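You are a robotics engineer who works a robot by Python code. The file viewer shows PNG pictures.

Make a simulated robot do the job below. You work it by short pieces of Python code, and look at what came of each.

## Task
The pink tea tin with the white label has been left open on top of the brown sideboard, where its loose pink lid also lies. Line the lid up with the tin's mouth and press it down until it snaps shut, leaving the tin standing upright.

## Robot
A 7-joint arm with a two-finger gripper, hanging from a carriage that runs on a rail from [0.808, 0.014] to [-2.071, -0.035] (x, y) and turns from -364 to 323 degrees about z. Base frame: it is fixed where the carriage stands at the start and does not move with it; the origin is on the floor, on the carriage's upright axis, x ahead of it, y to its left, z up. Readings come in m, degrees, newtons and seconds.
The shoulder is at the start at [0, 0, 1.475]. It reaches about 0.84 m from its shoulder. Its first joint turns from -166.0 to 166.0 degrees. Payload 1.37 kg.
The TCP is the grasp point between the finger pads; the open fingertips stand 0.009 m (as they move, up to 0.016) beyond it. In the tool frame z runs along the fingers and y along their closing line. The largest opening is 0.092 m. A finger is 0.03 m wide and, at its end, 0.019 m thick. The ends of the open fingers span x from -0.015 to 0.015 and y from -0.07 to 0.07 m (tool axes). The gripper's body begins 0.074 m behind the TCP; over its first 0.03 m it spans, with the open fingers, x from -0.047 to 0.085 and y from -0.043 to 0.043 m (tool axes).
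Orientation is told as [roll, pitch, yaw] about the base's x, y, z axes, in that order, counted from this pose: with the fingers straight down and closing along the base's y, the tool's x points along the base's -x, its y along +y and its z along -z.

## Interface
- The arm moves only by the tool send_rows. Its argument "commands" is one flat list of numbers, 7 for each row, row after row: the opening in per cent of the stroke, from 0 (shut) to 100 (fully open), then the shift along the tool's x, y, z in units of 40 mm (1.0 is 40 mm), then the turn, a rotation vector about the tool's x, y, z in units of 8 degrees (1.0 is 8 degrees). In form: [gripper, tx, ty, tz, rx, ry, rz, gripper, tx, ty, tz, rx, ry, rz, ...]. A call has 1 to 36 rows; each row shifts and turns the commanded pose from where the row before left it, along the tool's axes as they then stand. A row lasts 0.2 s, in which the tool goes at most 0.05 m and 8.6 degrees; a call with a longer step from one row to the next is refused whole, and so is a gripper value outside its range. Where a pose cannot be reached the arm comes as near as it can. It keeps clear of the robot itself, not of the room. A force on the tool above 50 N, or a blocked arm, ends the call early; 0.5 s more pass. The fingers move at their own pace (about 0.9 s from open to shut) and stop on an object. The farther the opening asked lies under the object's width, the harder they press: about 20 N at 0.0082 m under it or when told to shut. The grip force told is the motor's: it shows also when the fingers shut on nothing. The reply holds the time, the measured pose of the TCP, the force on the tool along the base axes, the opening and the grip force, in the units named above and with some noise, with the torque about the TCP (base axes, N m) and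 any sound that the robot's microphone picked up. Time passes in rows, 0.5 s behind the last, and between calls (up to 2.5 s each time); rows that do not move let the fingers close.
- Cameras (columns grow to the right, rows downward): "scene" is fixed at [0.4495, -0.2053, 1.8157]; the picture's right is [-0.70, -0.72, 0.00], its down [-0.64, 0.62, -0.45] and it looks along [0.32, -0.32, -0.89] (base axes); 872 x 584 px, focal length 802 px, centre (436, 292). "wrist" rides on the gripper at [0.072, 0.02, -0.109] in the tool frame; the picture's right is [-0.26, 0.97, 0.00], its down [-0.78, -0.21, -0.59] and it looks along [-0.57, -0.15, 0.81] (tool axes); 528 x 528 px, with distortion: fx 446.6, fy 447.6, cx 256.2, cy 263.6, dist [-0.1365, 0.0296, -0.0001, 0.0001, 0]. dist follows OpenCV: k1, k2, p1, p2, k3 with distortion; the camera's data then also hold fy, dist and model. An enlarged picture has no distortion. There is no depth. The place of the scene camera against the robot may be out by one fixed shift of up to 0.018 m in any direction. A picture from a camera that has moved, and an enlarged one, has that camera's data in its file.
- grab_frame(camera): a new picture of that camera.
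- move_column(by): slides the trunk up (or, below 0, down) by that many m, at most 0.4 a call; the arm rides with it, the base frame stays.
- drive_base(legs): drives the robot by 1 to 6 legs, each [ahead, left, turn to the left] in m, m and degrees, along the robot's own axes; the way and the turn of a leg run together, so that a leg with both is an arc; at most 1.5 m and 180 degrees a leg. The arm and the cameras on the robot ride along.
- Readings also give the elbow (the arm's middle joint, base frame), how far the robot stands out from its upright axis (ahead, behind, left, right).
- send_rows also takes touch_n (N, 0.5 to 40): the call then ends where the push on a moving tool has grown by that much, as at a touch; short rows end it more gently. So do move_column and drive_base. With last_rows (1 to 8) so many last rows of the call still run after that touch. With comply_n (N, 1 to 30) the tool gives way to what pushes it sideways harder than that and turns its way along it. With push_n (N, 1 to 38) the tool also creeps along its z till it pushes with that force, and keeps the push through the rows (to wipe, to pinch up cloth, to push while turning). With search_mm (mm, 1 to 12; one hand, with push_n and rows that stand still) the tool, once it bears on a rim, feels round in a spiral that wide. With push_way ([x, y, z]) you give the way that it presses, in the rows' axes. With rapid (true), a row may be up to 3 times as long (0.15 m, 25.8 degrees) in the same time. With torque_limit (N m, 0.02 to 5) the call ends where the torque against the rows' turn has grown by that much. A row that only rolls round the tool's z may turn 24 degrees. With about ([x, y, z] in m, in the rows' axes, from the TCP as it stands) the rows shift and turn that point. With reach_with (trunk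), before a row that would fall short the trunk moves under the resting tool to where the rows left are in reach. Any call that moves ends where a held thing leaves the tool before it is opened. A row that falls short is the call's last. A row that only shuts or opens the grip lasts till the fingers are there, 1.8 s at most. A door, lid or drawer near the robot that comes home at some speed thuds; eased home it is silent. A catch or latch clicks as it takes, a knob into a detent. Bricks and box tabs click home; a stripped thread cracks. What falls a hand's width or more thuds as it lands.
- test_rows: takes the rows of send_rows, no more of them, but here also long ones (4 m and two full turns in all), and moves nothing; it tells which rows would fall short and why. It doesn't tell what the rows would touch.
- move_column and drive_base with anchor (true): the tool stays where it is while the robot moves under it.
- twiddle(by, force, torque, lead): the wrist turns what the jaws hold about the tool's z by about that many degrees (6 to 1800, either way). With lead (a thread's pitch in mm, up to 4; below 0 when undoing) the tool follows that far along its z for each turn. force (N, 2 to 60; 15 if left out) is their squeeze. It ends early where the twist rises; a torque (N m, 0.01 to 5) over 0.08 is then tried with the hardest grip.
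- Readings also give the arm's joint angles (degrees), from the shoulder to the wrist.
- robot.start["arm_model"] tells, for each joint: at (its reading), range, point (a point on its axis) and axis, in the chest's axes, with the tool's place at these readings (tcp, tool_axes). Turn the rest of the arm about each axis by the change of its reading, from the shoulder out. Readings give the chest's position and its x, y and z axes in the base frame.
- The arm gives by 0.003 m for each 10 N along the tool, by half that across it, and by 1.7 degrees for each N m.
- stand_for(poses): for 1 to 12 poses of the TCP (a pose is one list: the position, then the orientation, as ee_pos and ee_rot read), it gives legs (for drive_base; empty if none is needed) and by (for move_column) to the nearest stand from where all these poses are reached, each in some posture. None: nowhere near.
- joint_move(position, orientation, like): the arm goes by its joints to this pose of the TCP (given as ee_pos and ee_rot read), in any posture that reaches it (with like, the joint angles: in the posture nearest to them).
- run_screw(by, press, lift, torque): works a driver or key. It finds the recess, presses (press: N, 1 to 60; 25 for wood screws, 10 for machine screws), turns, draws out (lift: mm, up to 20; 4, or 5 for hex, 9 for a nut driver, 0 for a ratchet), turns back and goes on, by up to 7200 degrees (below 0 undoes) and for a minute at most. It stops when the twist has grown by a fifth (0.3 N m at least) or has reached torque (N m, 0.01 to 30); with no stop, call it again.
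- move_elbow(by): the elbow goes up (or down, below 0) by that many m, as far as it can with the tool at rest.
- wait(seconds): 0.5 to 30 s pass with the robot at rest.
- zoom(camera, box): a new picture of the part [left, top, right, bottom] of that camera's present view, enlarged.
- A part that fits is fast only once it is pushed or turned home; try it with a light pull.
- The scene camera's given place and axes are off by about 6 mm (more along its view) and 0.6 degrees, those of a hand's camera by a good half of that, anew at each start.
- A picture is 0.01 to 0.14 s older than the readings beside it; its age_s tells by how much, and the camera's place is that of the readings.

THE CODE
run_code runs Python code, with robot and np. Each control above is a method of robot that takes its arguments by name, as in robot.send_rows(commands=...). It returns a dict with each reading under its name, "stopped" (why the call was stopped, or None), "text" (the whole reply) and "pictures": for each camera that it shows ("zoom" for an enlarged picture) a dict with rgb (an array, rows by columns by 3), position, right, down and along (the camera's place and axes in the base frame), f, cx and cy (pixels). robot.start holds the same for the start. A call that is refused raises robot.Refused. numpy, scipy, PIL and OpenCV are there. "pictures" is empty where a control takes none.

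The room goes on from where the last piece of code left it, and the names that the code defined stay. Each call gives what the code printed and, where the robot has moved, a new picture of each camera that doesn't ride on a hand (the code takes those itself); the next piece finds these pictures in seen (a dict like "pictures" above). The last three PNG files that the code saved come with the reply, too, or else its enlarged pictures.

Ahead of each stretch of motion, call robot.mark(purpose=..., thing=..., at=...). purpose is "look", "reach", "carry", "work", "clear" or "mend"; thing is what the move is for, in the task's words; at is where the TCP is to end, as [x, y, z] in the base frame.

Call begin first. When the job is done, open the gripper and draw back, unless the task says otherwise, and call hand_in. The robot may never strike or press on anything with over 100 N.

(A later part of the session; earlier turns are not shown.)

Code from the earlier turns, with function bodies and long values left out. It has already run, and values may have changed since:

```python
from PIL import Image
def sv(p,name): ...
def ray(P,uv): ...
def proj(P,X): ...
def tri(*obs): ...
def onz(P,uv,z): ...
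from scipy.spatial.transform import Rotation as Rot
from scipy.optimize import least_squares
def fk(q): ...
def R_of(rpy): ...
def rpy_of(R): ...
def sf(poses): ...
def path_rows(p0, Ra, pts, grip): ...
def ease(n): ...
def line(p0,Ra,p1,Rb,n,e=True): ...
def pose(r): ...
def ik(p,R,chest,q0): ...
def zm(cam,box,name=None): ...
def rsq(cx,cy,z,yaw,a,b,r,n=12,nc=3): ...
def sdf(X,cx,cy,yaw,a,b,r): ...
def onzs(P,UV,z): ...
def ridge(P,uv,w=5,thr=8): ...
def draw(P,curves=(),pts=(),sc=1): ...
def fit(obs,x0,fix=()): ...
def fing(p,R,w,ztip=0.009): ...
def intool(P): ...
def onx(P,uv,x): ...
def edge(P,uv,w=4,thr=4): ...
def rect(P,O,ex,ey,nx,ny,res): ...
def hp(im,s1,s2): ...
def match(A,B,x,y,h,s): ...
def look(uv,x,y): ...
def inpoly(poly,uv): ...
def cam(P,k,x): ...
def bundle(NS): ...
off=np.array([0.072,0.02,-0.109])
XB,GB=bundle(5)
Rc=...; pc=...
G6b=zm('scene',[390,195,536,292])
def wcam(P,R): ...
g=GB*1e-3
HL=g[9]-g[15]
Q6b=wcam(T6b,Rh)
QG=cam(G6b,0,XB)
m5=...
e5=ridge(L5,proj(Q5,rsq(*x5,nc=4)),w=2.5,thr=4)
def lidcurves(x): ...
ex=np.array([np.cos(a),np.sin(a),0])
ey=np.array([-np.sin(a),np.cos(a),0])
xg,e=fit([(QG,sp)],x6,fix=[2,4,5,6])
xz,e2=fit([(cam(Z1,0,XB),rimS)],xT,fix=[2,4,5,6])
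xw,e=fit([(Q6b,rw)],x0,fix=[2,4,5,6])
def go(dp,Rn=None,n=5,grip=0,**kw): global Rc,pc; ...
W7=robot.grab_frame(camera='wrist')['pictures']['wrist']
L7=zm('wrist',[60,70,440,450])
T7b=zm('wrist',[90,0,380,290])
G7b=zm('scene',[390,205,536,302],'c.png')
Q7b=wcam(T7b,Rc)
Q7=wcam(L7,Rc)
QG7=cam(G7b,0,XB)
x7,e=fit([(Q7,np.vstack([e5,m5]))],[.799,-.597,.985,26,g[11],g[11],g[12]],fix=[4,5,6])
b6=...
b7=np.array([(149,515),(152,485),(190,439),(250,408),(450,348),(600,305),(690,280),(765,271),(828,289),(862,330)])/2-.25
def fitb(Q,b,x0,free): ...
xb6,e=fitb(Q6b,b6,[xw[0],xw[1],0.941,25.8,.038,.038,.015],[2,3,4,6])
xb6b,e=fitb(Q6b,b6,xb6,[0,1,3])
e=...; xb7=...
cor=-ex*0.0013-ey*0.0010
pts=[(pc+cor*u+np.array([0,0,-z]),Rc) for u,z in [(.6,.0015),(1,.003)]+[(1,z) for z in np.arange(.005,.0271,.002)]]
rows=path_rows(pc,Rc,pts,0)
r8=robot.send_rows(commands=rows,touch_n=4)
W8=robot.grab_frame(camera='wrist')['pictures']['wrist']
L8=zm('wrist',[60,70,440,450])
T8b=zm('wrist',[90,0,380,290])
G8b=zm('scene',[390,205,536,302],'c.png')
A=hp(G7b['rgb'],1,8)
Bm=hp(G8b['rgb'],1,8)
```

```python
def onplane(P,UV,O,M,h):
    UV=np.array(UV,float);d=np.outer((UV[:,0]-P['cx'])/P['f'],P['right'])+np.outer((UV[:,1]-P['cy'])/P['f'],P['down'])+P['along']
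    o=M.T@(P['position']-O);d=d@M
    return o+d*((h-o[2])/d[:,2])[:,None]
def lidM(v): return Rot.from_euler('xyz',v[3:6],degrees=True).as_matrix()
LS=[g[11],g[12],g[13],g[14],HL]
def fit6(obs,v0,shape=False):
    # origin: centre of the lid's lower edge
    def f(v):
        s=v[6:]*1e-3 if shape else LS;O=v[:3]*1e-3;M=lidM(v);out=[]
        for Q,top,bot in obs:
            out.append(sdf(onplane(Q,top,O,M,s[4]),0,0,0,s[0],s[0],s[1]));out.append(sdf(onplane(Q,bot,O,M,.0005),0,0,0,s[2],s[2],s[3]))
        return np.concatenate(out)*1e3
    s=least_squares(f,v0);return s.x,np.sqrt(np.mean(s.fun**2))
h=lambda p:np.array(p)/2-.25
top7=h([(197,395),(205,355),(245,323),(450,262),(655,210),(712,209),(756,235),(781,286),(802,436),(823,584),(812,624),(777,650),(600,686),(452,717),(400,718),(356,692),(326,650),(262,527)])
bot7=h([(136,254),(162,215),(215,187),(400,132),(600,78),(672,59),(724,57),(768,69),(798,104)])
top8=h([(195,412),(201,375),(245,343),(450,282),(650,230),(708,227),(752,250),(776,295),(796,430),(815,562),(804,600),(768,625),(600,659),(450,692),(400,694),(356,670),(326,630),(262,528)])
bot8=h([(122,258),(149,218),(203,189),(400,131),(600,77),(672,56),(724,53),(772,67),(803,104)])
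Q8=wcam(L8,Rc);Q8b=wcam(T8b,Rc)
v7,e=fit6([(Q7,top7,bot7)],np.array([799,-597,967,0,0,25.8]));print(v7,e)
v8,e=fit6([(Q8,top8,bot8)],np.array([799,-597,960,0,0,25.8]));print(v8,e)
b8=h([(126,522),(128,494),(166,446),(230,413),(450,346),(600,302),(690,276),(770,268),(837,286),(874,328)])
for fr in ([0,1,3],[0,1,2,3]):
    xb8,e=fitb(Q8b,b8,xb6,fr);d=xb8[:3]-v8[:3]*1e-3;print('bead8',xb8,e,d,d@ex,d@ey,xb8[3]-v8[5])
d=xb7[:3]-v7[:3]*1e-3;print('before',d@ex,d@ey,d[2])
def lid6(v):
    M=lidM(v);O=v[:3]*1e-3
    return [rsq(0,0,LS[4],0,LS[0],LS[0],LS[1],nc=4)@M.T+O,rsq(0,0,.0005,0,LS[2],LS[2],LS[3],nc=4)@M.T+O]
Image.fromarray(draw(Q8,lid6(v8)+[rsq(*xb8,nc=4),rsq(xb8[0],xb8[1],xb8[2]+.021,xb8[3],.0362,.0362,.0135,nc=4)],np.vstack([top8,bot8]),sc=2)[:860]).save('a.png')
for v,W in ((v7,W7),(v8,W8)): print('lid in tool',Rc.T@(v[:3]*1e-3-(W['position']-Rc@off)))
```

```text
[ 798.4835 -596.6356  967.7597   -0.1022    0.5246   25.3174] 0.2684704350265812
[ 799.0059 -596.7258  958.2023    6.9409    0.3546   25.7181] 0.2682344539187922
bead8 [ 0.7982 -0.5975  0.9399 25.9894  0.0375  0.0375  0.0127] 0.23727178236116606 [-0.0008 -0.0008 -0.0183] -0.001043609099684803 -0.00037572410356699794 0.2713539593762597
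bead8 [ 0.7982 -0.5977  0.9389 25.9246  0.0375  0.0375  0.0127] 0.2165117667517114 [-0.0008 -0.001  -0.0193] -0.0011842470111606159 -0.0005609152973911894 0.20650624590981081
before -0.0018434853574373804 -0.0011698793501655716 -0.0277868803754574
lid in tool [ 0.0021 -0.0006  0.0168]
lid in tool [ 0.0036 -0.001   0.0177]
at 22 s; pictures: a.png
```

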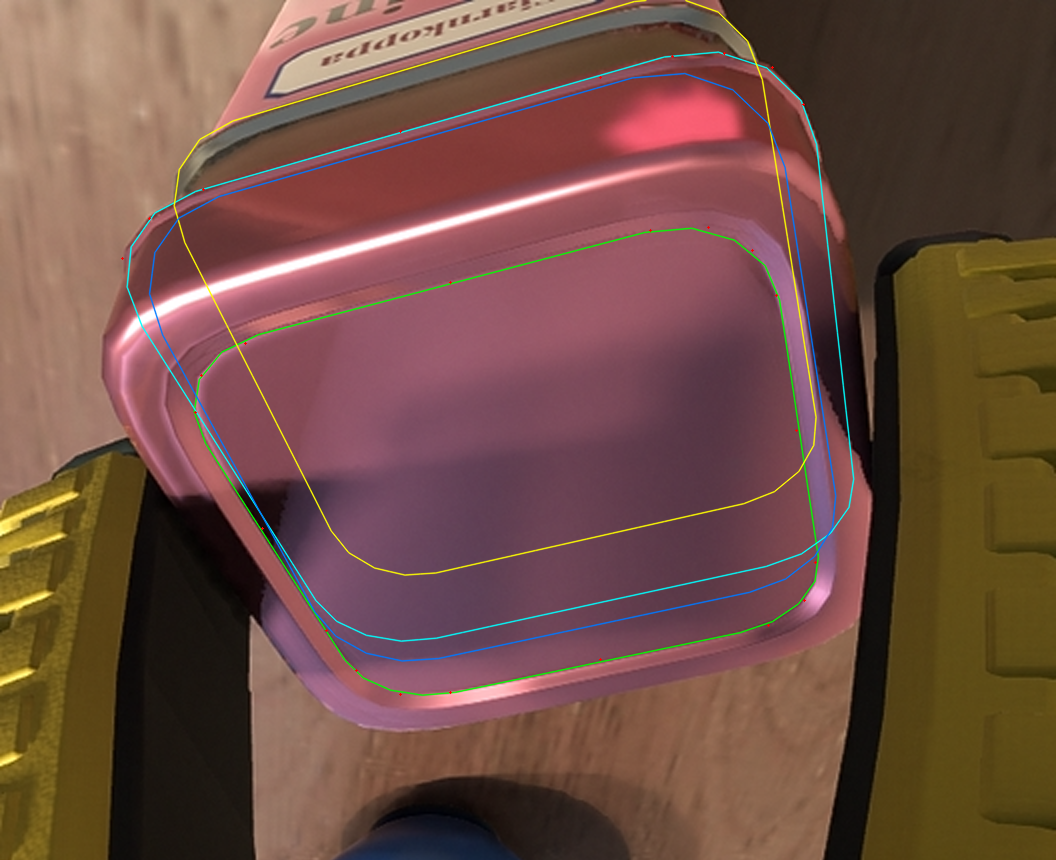

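```python
pc=pc+cor+np.array([0,0,-0.0085])
lt=np.array([0.0036,-0.001,0.0177])
def golid(dl,Rn,n,grip=0,e=True,**kw):
    global pc,Rc
    l0=pc+Rc@lt
    pts=[(p-R@lt,R) for p,R in line(l0,Rc,l0+dl,Rn,n,e)]
    r=robot.send_rows(commands=path_rows(pc,Rc,pts,grip),**kw);pc,Rc=pts[-1];print(r['text']);return r
def shots():
    W=robot.grab_frame(camera='wrist')['pictures']['wrist']
    L=zm('wrist',[60,70,440,450]);T=zm('wrist',[90,0,380,290]);G=zm('scene',[390,205,536,302],'c.png')
    Image.fromarray(draw(T,sc=2)[:760]).save('b.png');Image.fromarray(draw(L,sc=2)[:860]).save('a.png');print('tcp by cam',W['position']-Rc@off,'cmd',pc)
    return W,L,T,G
robot.mark(purpose='mend',thing='pink lid',at=[0.7997,-0.5979,0.9787])
r9=golid(-ex*0.001+np.array([0,0,0.002]),R_of([0,-7.6,-64.6]),4)
W9,L9,T9b,G9b=shots()
```

```text
clock: 23.0
ee_pos: [0.8008, -0.5974, 0.9783]
ee_rot: [0.3, -7.6, -64.2]
ft_force: [0.1, 0.1, 1.2]
torque: [-0.04, -0.03, 0.0]
gripper_width: 0.0783
gripper_force: 19.9
joint angles: [83.9, 55.6, 26.4, 17.9, 2.8, -92.9, -19.8]
elbow: [0.8192, -0.2744, 1.1881]
joints allow a turn about the tool's z of: [190.0, -150.0]
trunk travel left (down, up): [-0.301, 0.359]
robot x, y, heading: [0.7889, 0.0154, -0.5]
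stands out: [0.344, 0.094, 0.094, 0.65]
chest position: [0.7899, 0.0129, 1.2629]
chest axes: [[1.0, -0.0092, -0.0001], [0.0092, 1.0, 0.0001], [0.0001, -0.0001, 1.0]]
tcp by cam [ 0.8    -0.5983  0.9766] cmd [ 0.7997 -0.5963  0.9796]
at 23 s; pictures: scene, c.png, b.png, a.png
```

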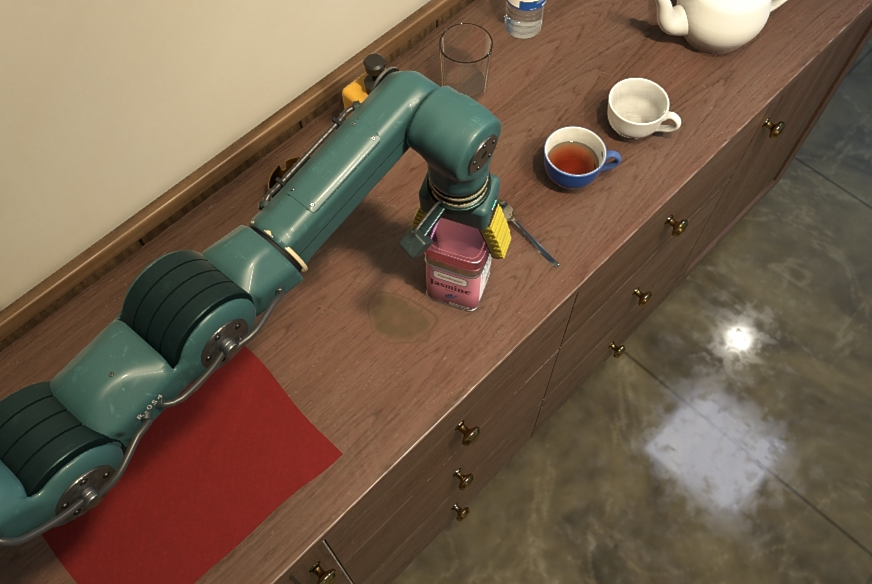

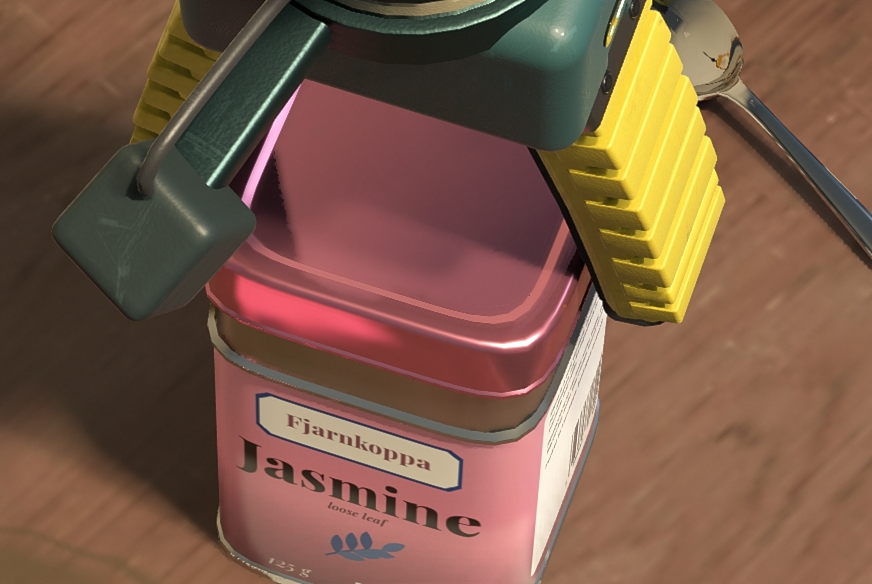

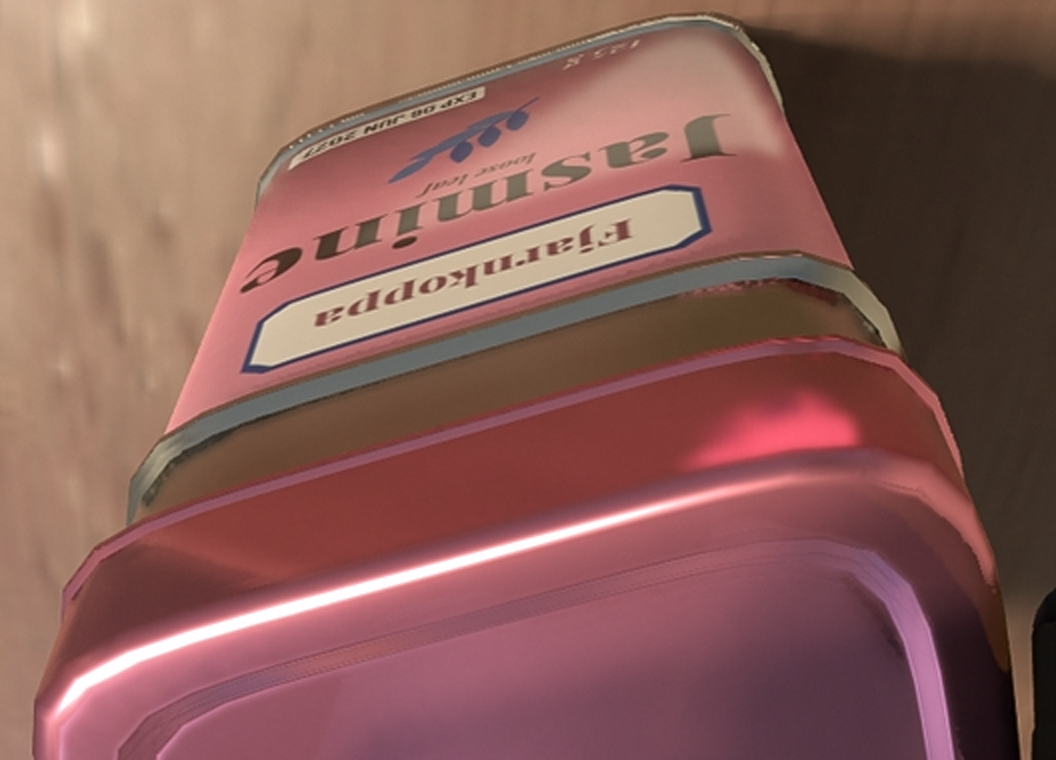

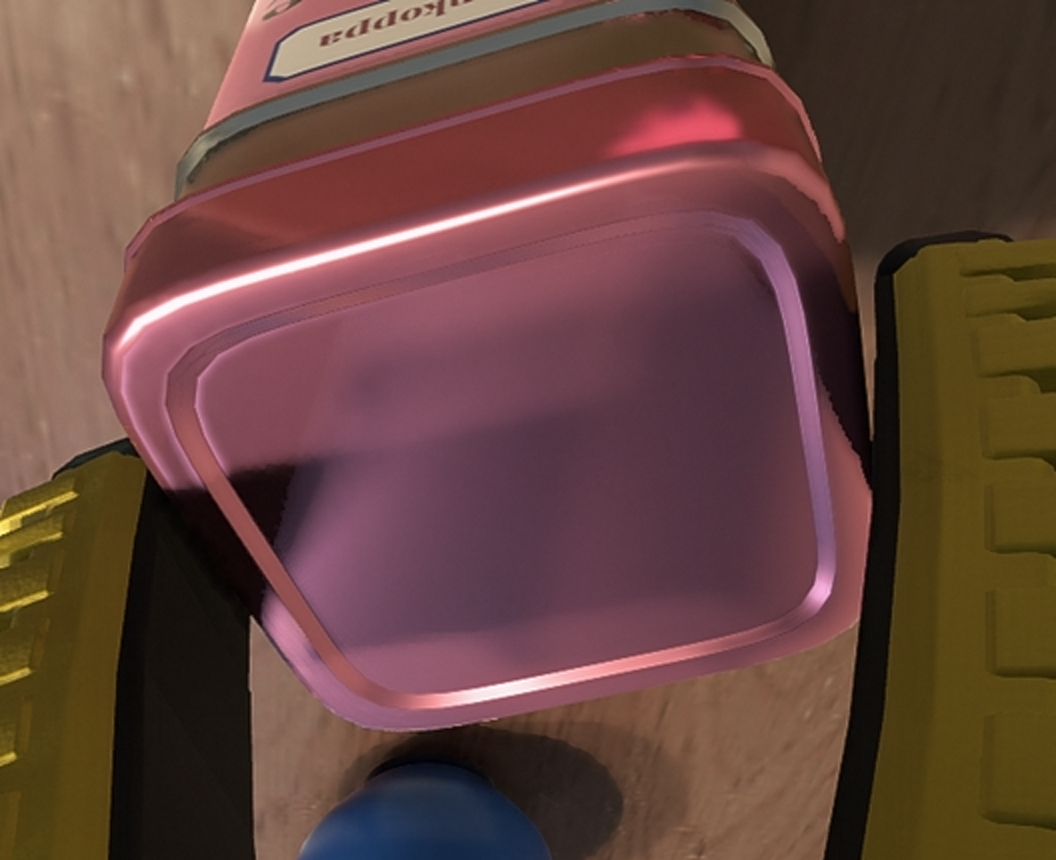

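```python
A=hp(G7b['rgb'],1,8);Bm=hp(G9b['rgb'],1,8)
for (x,y,z) in [(365,440,.92),(370,540,.875),(300,460,.9),(455,510,.9)]:
    m=match(A,Bm,x,y,18,20);d=onzs(QG7,[m[:2]],z)[0]-onzs(QG7,[(x,y)],z)[0];print((x,y),d@ex,d@ey)
Q9=wcam(L9,Rc);Q9b=wcam(T9b,Rc)
v9,e=fit6([(Q9,top8,bot8)],np.array([799,-597,960,0,0,25.8]));print(v9,e)
b9=h([(126,515),(129,479),(166,431),(230,398),(450,330),(600,286),(718,255),(797,251),(857,271),(892,315),(904,352)])
for fr in ([0,1,3],[0,1,2,3]):
    xb9,e=fitb(Q9b,b9,xb6,fr);d=xb9[:3]-v9[:3]*1e-3;print('bead9',xb9,e,d,d@ex,d@ey,xb9[3]-v9[5])
Image.fromarray(draw(Q9b,lid6(v9)+[rsq(*xb9,nc=4),rsq(xb9[0],xb9[1],xb9[2]+.021,xb9[3],.0362,.0362,.0135,nc=4)],b9,sc=2)[:760]).save('a.png')
Ca=zm('wrist',[100,95,188,183]);Cb=zm('wrist',[275,45,363,133]);Image.fromarray(np.hstack([Ca['rgb'],Cb['rgb']])).save('b.png')
```

```text
(365, 440) 0.0006794531283783465 0.001270126270975292
(370, 540) 0.0006850826722256212 0.0012682283340965756
(300, 460) 0.0006757217502169608 0.0012931184908580497
(455, 510) 0.0006863708249786566 0.0012287450458126636
[ 799.4978 -597.0971  958.3122    2.9741   -0.0245   25.8411] 0.26825927401856703
bead9 [ 0.7997 -0.5967  0.9399 25.8777  0.0375  0.0375  0.0127] 0.28066600502406563 [ 0.0002  0.0004 -0.0184] 0.00039382505579974676 0.0002982115979881676 0.03661052303033685
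bead9 [ 0.7998 -0.597   0.9386 25.6712  0.0375  0.0375  0.0127] 0.23084523305980886 [ 0.0003  0.0001 -0.0197] 0.0002677843105732208 -4.0740409951178316e-05 -0.16992767751260018
at 23 s; pictures: a.png, b.png
```

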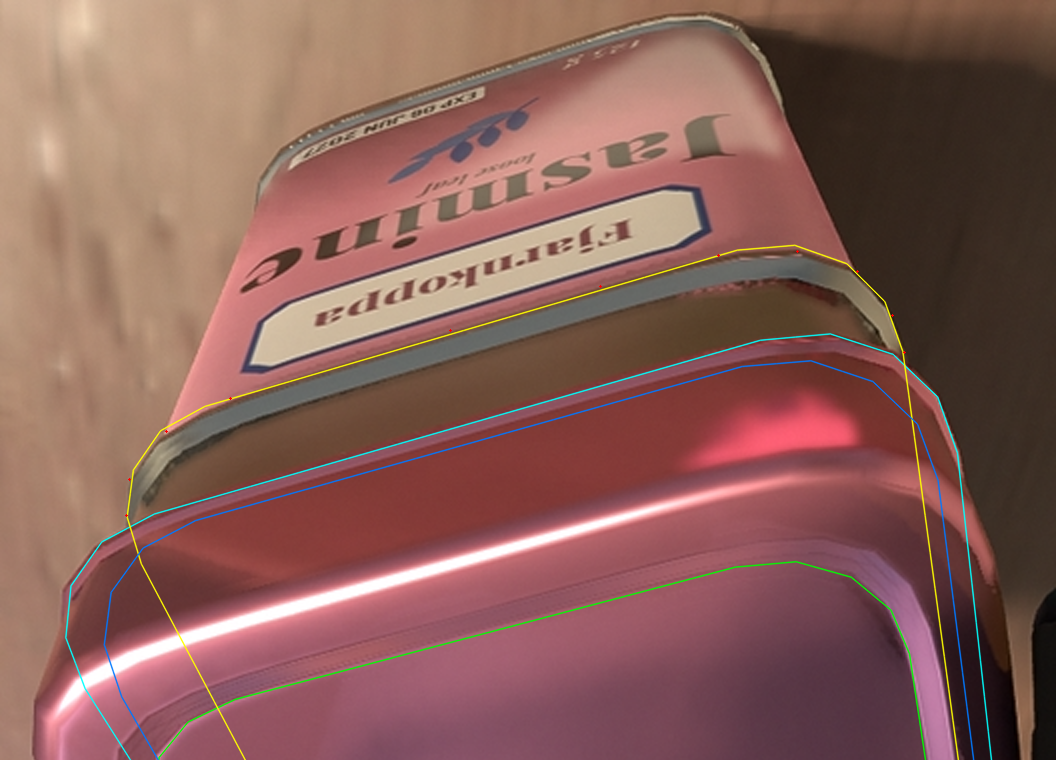

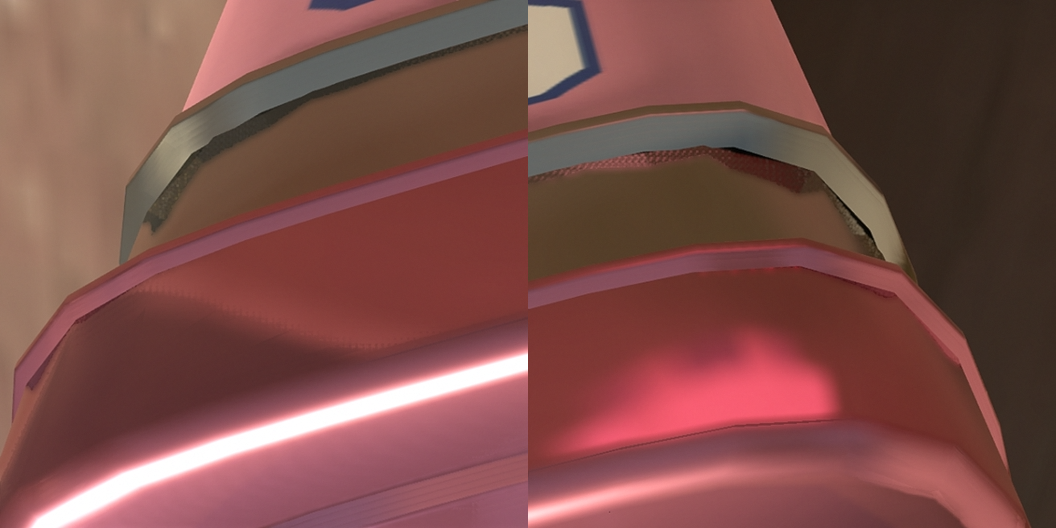

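```python
Rn=R_of([0,-10.5,-64.6]);l0=pc+Rc@lt;l1=l0+ey*0.0003+np.array([0,0,-0.002])
pts=[(p-R@lt,R) for p,R in line(l0,Rc,l1,Rn,3,False)]
pts+=[(pts[2][0]+np.array([0,0,-z]),Rn) for z in np.arange(.0015,.0181,.0015)]
robot.mark(purpose='work',thing='pink lid',at=[0.8,-0.597,0.960])
r10=robot.send_rows(commands=path_rows(pc,Rc,pts,0),touch_n=3);print(r10['text'])
pc,Rc=pts[-1]
W10,L10,T10b,G10b=shots()
```

```text
clock: 26.2
ee_pos: [0.7978, -0.5951, 0.9662]
ee_rot: [0.2, -10.2, -64.2]
ft_force: [0.9, 1.2, 0.9]
torque: [0.04, 0.01, -0.02]
gripper_width: 0.0783
gripper_force: 19.5
joint angles: [84.4, 49.1, 30.8, 21.2, 3.8, -91.5, -20.2]
elbow: [0.8148, -0.2652, 1.1671]
joints allow a turn about the tool's z of: [190.0, -150.0]
trunk travel left (down, up): [-0.301, 0.359]
robot x, y, heading: [0.7889, 0.0154, -0.5]
stands out: [0.344, 0.094, 0.094, 0.65]
chest position: [0.7901, 0.0128, 1.2629]
chest axes: [[1.0, -0.0093, 0.0001], [0.0093, 1.0, 0.0], [-0.0001, 0.0, 1.0]]
stopped in row 13: the force on the tool changed by as much as was asked; the commanded pose now lies on the row's line, as far along as the tool got
tcp by cam [ 0.7972 -0.5975  0.965 ] cmd [ 0.7992 -0.5952  0.9597]
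at 26 s; pictures: scene, c.png, b.png, a.png
```

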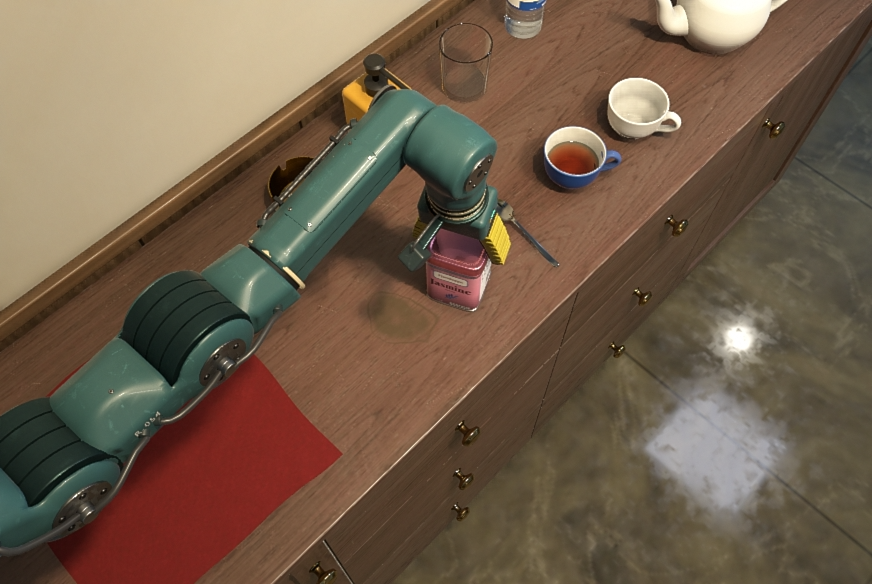

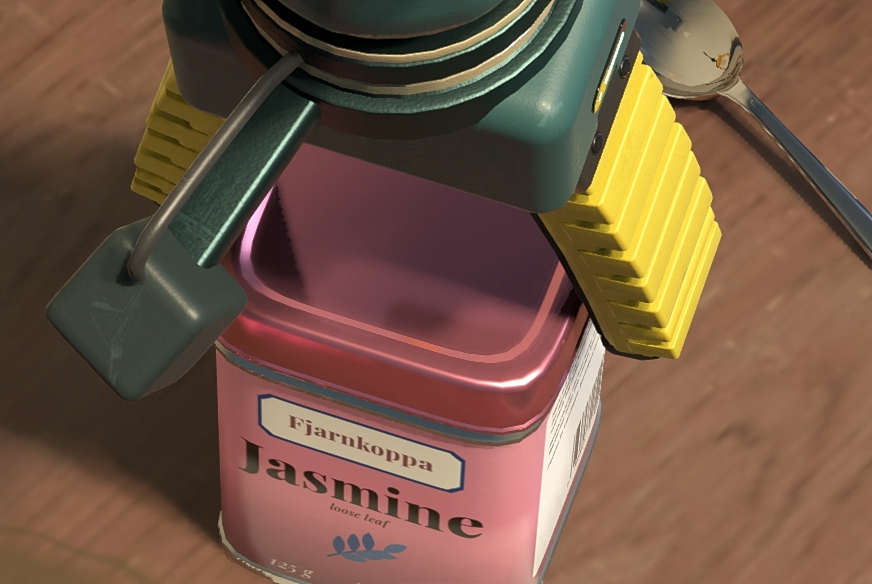

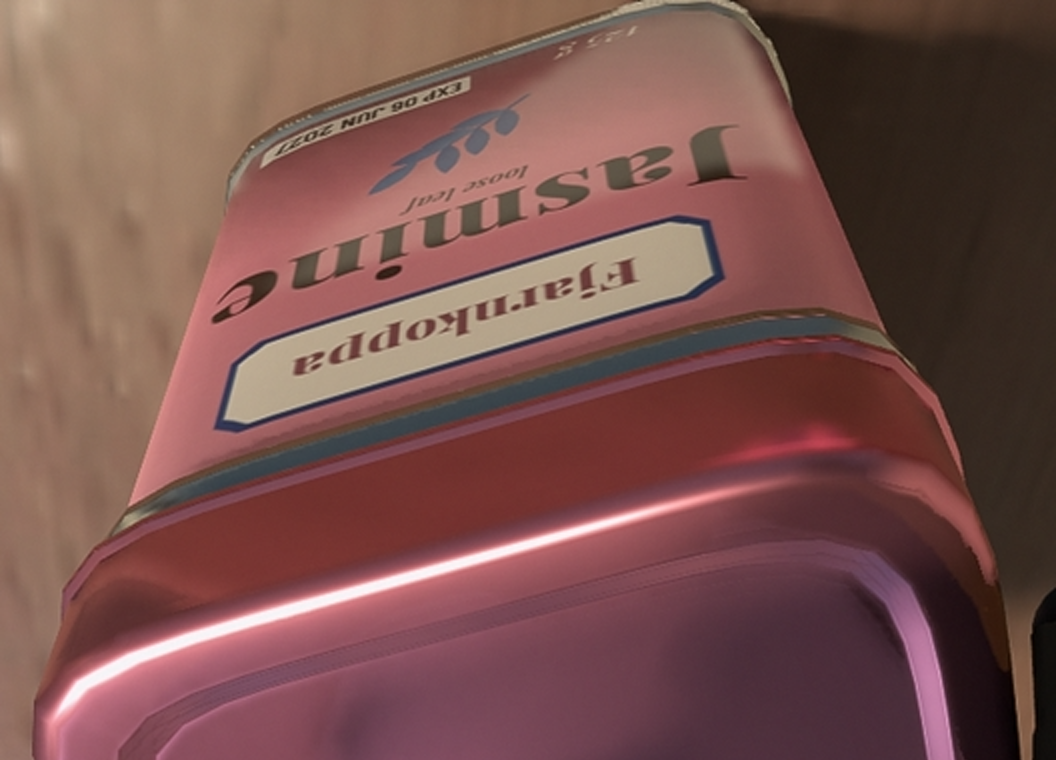

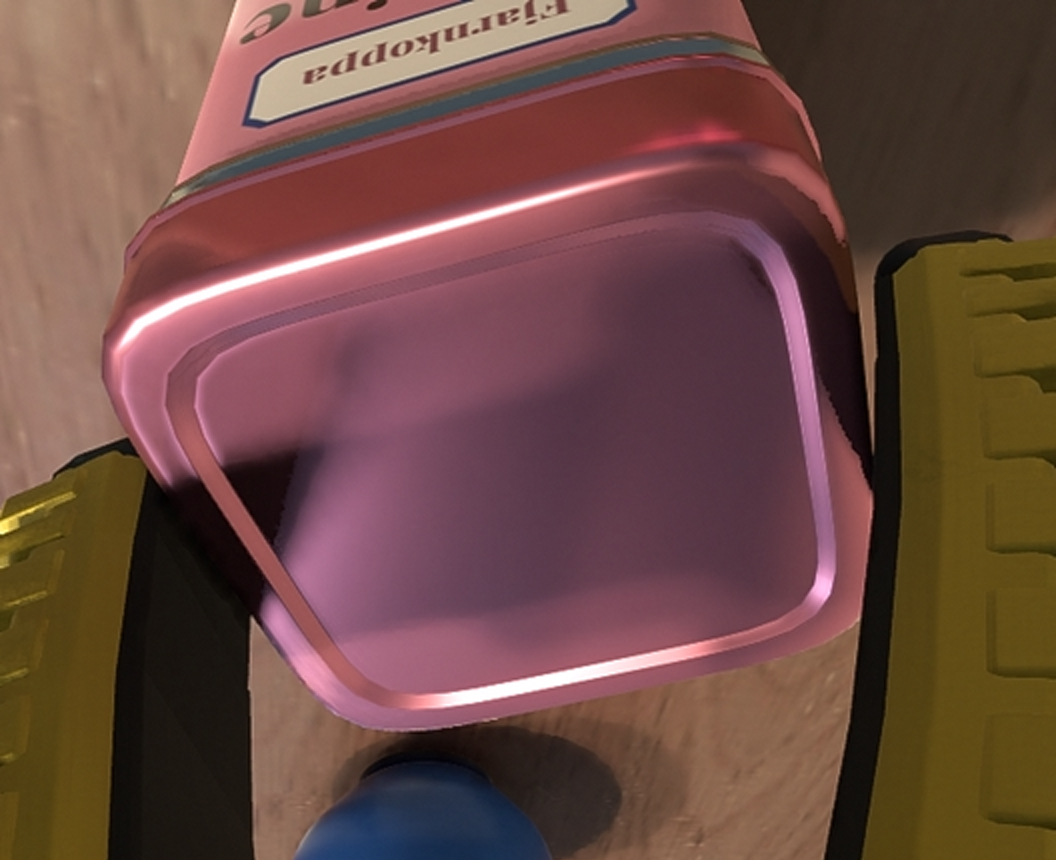

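```python
pc=np.array([pc[0],pc[1],0.966])
pts=[(pc+np.array([0,0,-z]),Rc) for z in np.arange(.0012,.0145,.0012)]
robot.mark(purpose='work',thing='pink lid',at=[0.798,-0.596,0.961])
r11=robot.send_rows(commands=path_rows(pc,Rc,pts,0),touch_n=25);print(r11['text'])
pc,Rc=pts[-1]
W11,L11,T11b,G11b=shots()
```

```text
clock: 29.0
ee_pos: [0.7998, -0.5975, 0.9594]
ee_rot: [0.3, -10.8, -64.2]
ft_force: [2.9, 2.9, 13.2]
torque: [0.08, -0.06, 0.03]
gripper_width: 0.0824
gripper_force: 16.7
joint angles: [84.4, 48.8, 30.2, 21.3, 3.9, -90.3, -20.4]
elbow: [0.8162, -0.2627, 1.1641]
joints allow a turn about the tool's z of: [190.0, -150.0]
trunk travel left (down, up): [-0.301, 0.359]
robot x, y, heading: [0.7889, 0.0154, -0.5]
stands out: [0.345, 0.094, 0.094, 0.651]
chest position: [0.7904, 0.0125, 1.2629]
chest axes: [[1.0, -0.0092, 0.0004], [0.0092, 1.0, -0.0003], [-0.0004, 0.0003, 1.0]]
heard: snap
tcp by cam [ 0.7979 -0.5978  0.9576] cmd [ 0.7992 -0.5952  0.9516]
at 29 s; pictures: scene, c.png, b.png, a.png
```

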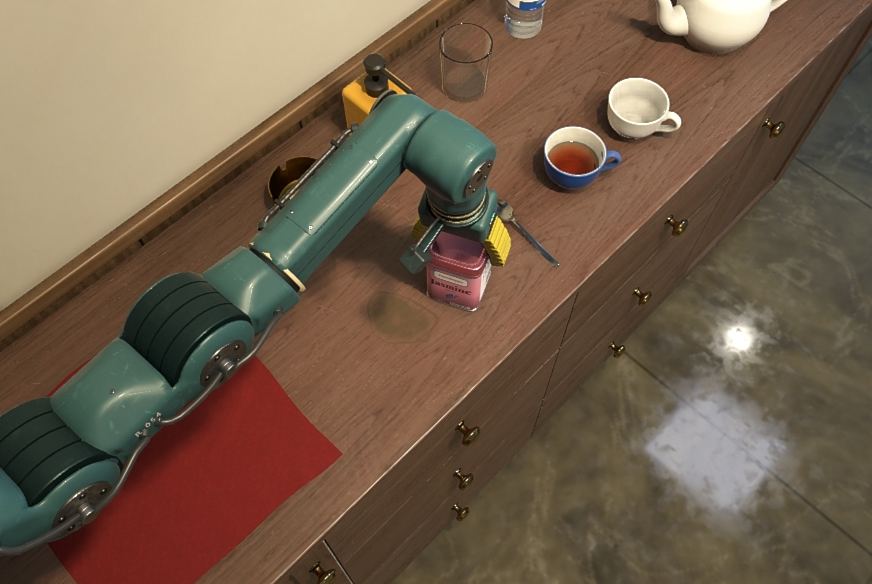

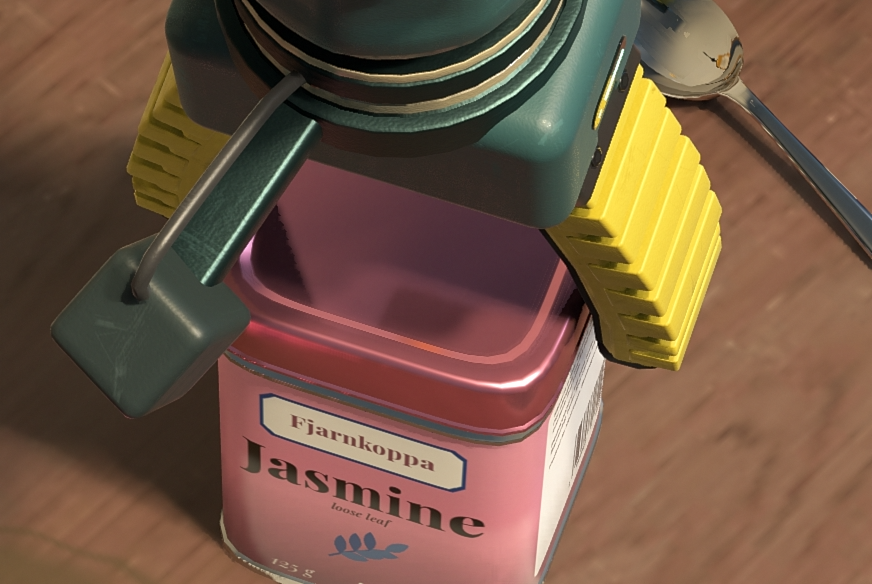

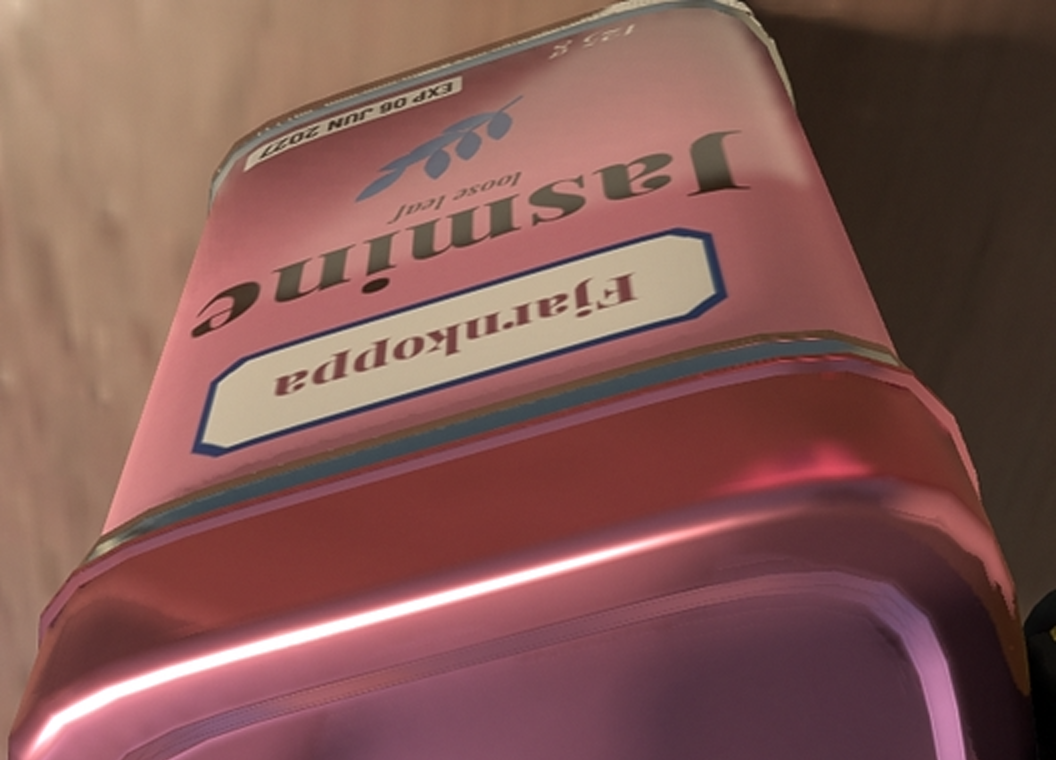

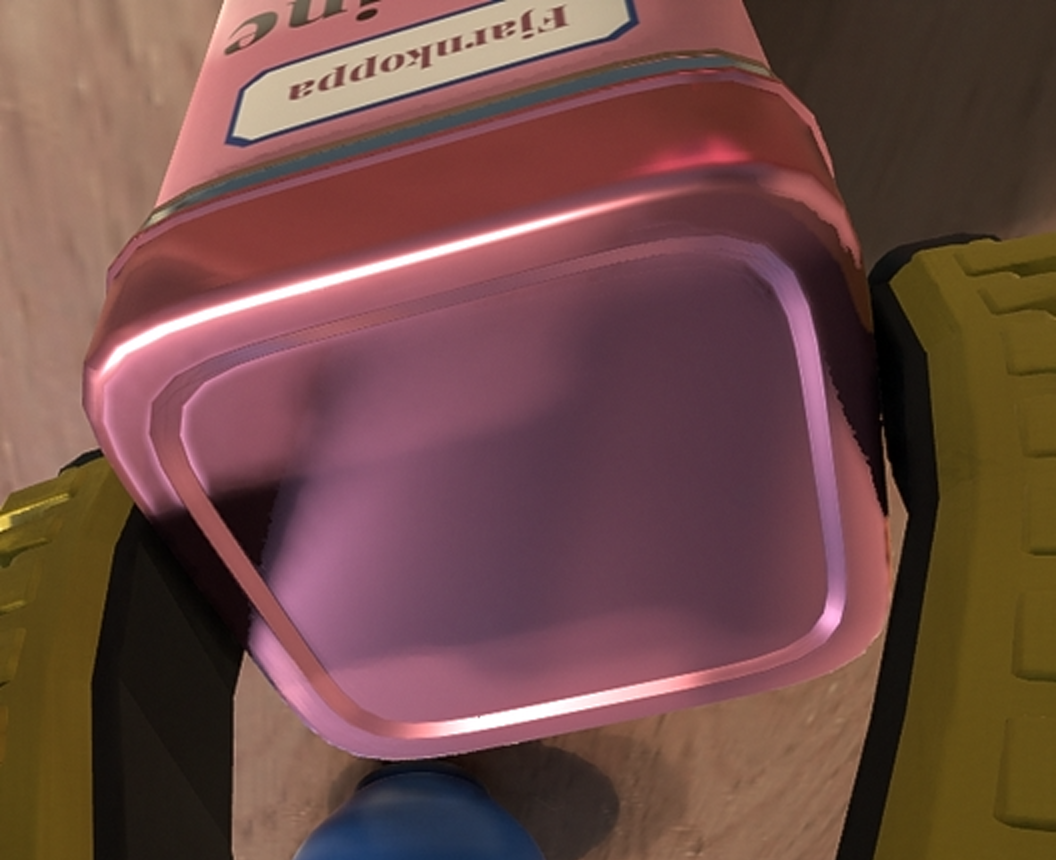

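```python
robot.mark(purpose='work',thing='pink lid',at=[0.799,-0.596,0.969])
r12=go(np.array([0,0,0.018]),n=6)
W12,L12,T12b,G12b=shots()
A=hp(G11b['rgb'],1,8);Bm=hp(G12b['rgb'],1,8)
for (x,y) in [(365,440),(370,540),(455,510),(515,385),(505,430)]: print((x,y),match(A,Bm,x,y,16,25))
```

```text
clock: 30.4
ee_pos: [0.7987, -0.5971, 0.968]
ee_rot: [0.2, -10.3, -64.3]
ft_force: [0.2, 0.9, -2.9]
torque: [0.01, 0.0, 0.0]
gripper_width: 0.0814
gripper_force: 18.3
joint angles: [84.4, 49.3, 30.8, 21.2, 3.8, -91.7, -20.2]
elbow: [0.8178, -0.2609, 1.1711]
joints allow a turn about the tool's z of: [190.0, -150.0]
trunk travel left (down, up): [-0.301, 0.359]
robot x, y, heading: [0.7889, 0.0154, -0.5]
stands out: [0.344, 0.094, 0.094, 0.65]
chest position: [0.79, 0.0129, 1.2629]
chest axes: [[1.0, -0.0093, 0.0], [0.0093, 1.0, 0.0001], [0.0, -0.0001, 1.0]]
tcp by cam [ 0.7973 -0.5968  0.9679] cmd [ 0.7992 -0.5952  0.9696]
(365, 440) (np.float64(364.0958402454853), np.float64(426.59473517537117), np.float32(0.9815977))
(370, 540) (np.float64(369.8281169831753), np.float64(528.4927034080029), np.float32(0.9867325))
(455, 510) (np.float64(454.98323319107294), np.float64(497.8499923348427), np.float32(0.993488))
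(515, 385) (np.float64(514.839855864644), np.float64(370.0649812743068), np.float32(0.998128))
(505, 430) (np.float64(504.6600030660629), np.float64(415.9312519133091), np.float32(0.9756605))
at 30 s; pictures: scene, c.png, b.png, a.png
```

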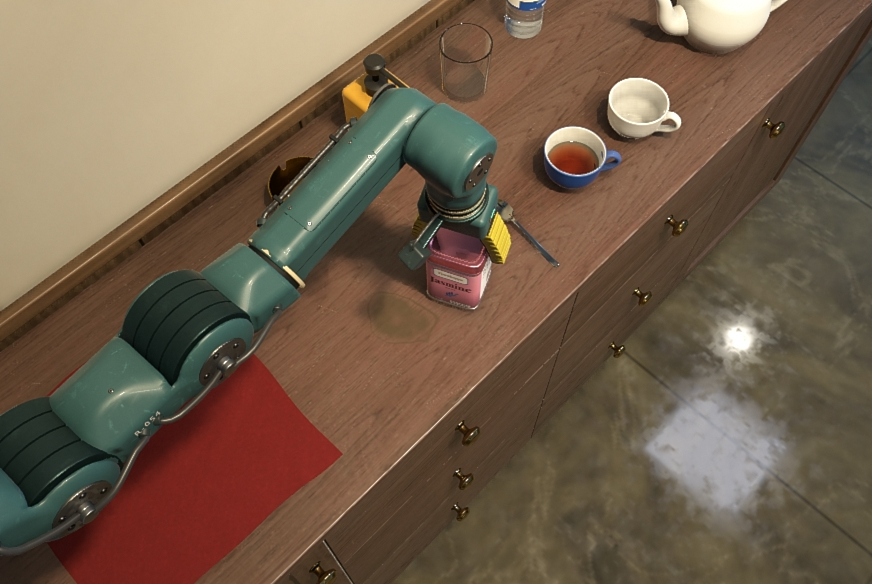

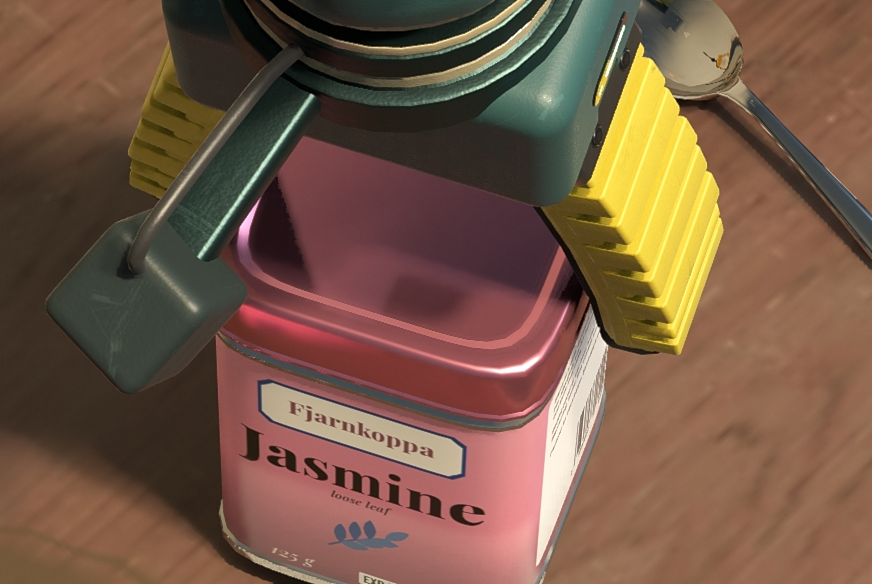

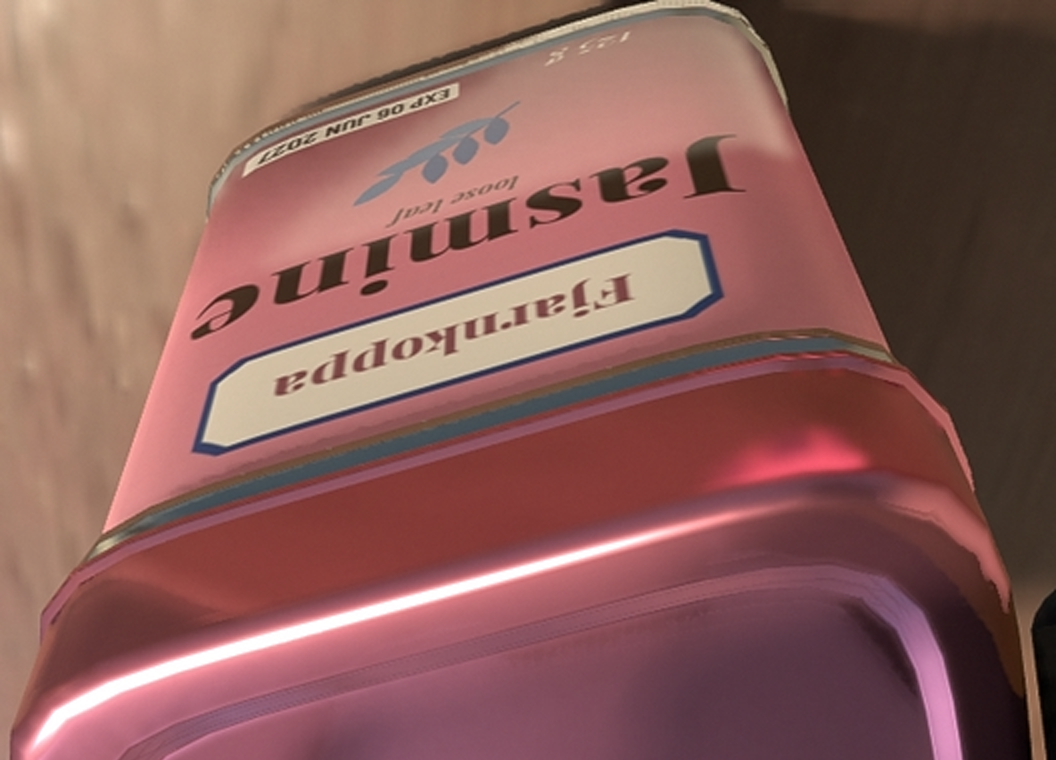

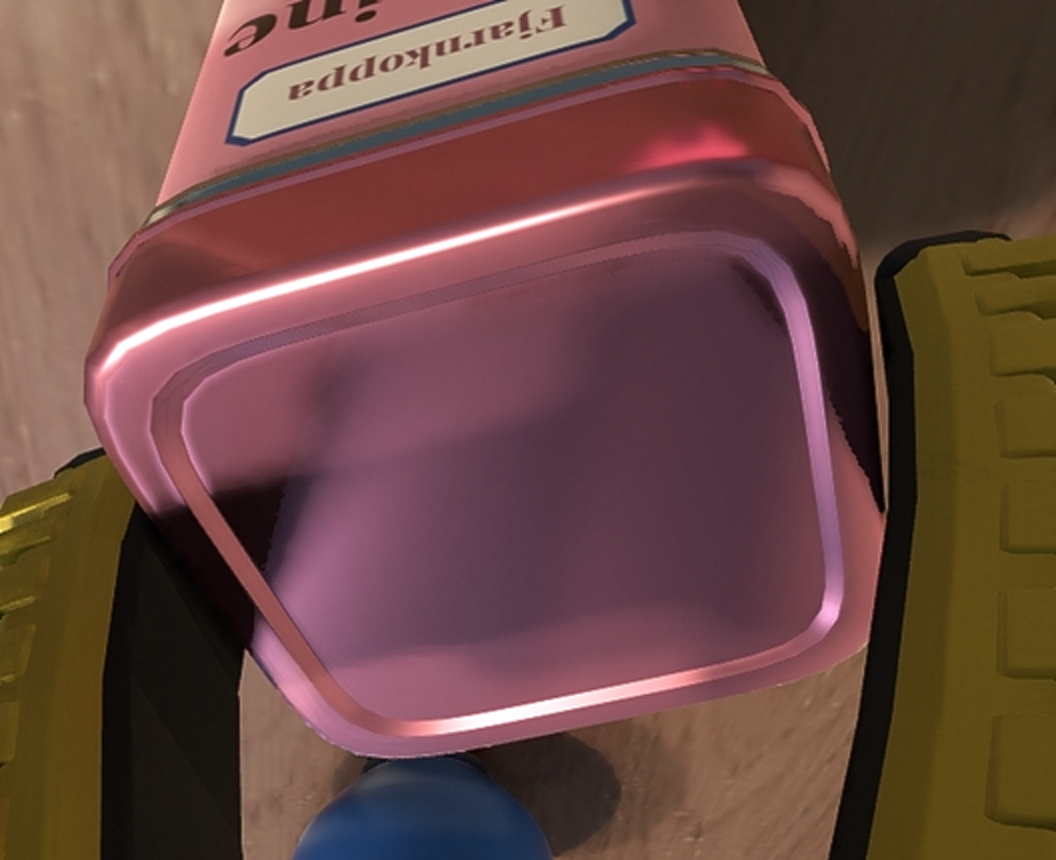

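```python
robot.mark(purpose='carry',thing='pink tea tin',at=[0.7985,-0.597,0.959])
r13=go(np.array([0,0,-0.0115]),n=5)
print(r13['ft_force'])
if r13['ft_force'][2]>-0.3:
    robot.mark(purpose='clear',thing='pink tea tin',at=[0.79,-0.52,1.07])
    r=robot.send_rows(commands=[100,0,0,0,0,0,0]);print(r['text'])
    if r['gripper_width']>0.089:
        pe=np.array([0.79,-0.52,1.07]);B=[pc,pc+[0,0,0.06],pc+[0,0.02,0.10],pe]
        pts=[((1-s)**3*B[0]+3*s*(1-s)**2*B[1]+3*s*s*(1-s)*B[2]+s**3*B[3],Rc) for s in ease(8)]
        r=robot.send_rows(commands=path_rows(pc,Rc,pts,100));print(r['text']);pc=pe
W14=robot.grab_frame(camera='wrist')['pictures']['wrist'];sv(W14,'a.png')
u,v=proj(W14,np.array([0.799,-0.597,0.92]))[0]
T14=zm('wrist',[u-125,max(0,v-120),u+125,max(0,v-120)+250],'b.png');G14=zm('scene',[400,195,530,325],'c.png')
```

```text
clock: 31.7
ee_pos: [0.799, -0.597, 0.9603]
ee_rot: [0.3, -10.3, -64.3]
ft_force: [-1.3, 2.1, 2.3]
torque: [0.06, -0.02, 0.03]
gripper_width: 0.0819
gripper_force: 17.7
joint angles: [84.4, 49.2, 29.9, 21.1, 3.9, -90.6, -20.3]
elbow: [0.8153, -0.266, 1.1638]
joints allow a turn about the tool's z of: [190.0, -150.0]
trunk travel left (down, up): [-0.301, 0.359]
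robot x, y, heading: [0.7889, 0.0154, -0.5]
stands out: [0.344, 0.094, 0.094, 0.65]
chest position: [0.7899, 0.0127, 1.263]
chest axes: [[1.0, -0.0093, -0.0001], [0.0093, 1.0, -0.0001], [0.0001, 0.0001, 1.0]]
[-1.3, 2.1, 2.3]
clock: 32.3
ee_pos: [0.7998, -0.5957, 0.9575]
ee_rot: [0.3, -10.3, -64.7]
ft_force: [-0.1, 0.5, -0.9]
mean force: [-0.38, 0.41, 1.04]
torque: [0.02, 0.0, -0.02]
gripper_width: 0.092
gripper_force: 0.0
joint angles: [84.4, 49.1, 29.8, 21.1, 3.8, -90.3, -19.8]
elbow: [0.8153, -0.266, 1.1638]
joints allow a turn about the tool's z of: [190.0, -150.0]
trunk travel left (down, up): [-0.301, 0.359]
robot x, y, heading: [0.7889, 0.0154, -0.5]
stands out: [0.344, 0.094, 0.094, 0.654]
chest position: [0.79, 0.0128, 1.2628]
chest axes: [[1.0, -0.0092, 0.0], [0.0092, 1.0, 0.0], [0.0, 0.0, 1.0]]
clock: 34.4
ee_pos: [0.7905, -0.5207, 1.069]
ee_rot: [0.2, -10.5, -64.8]
ft_force: [-0.1, 0.0, 0.4]
torque: [0.01, -0.03, 0.02]
gripper_width: 0.092
gripper_force: 0.1
joint angles: [84.5, 28.8, 58.8, 37.2, 4.2, -115.0, -18.1]
elbow: [0.8109, -0.2167, 1.1509]
joints allow a turn about the tool's z of: [190.0, -150.0]
trunk travel left (down, up): [-0.301, 0.359]
robot x, y, heading: [0.7889, 0.0154, -0.5]
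stands out: [0.344, 0.094, 0.094, 0.578]
chest position: [0.79, 0.0127, 1.2629]
chest axes: [[1.0, -0.0092, 0.0], [0.0092, 1.0, -0.0002], [0.0, 0.0002, 1.0]]
at 34 s; pictures: scene, a.png, b.png, c.png
```

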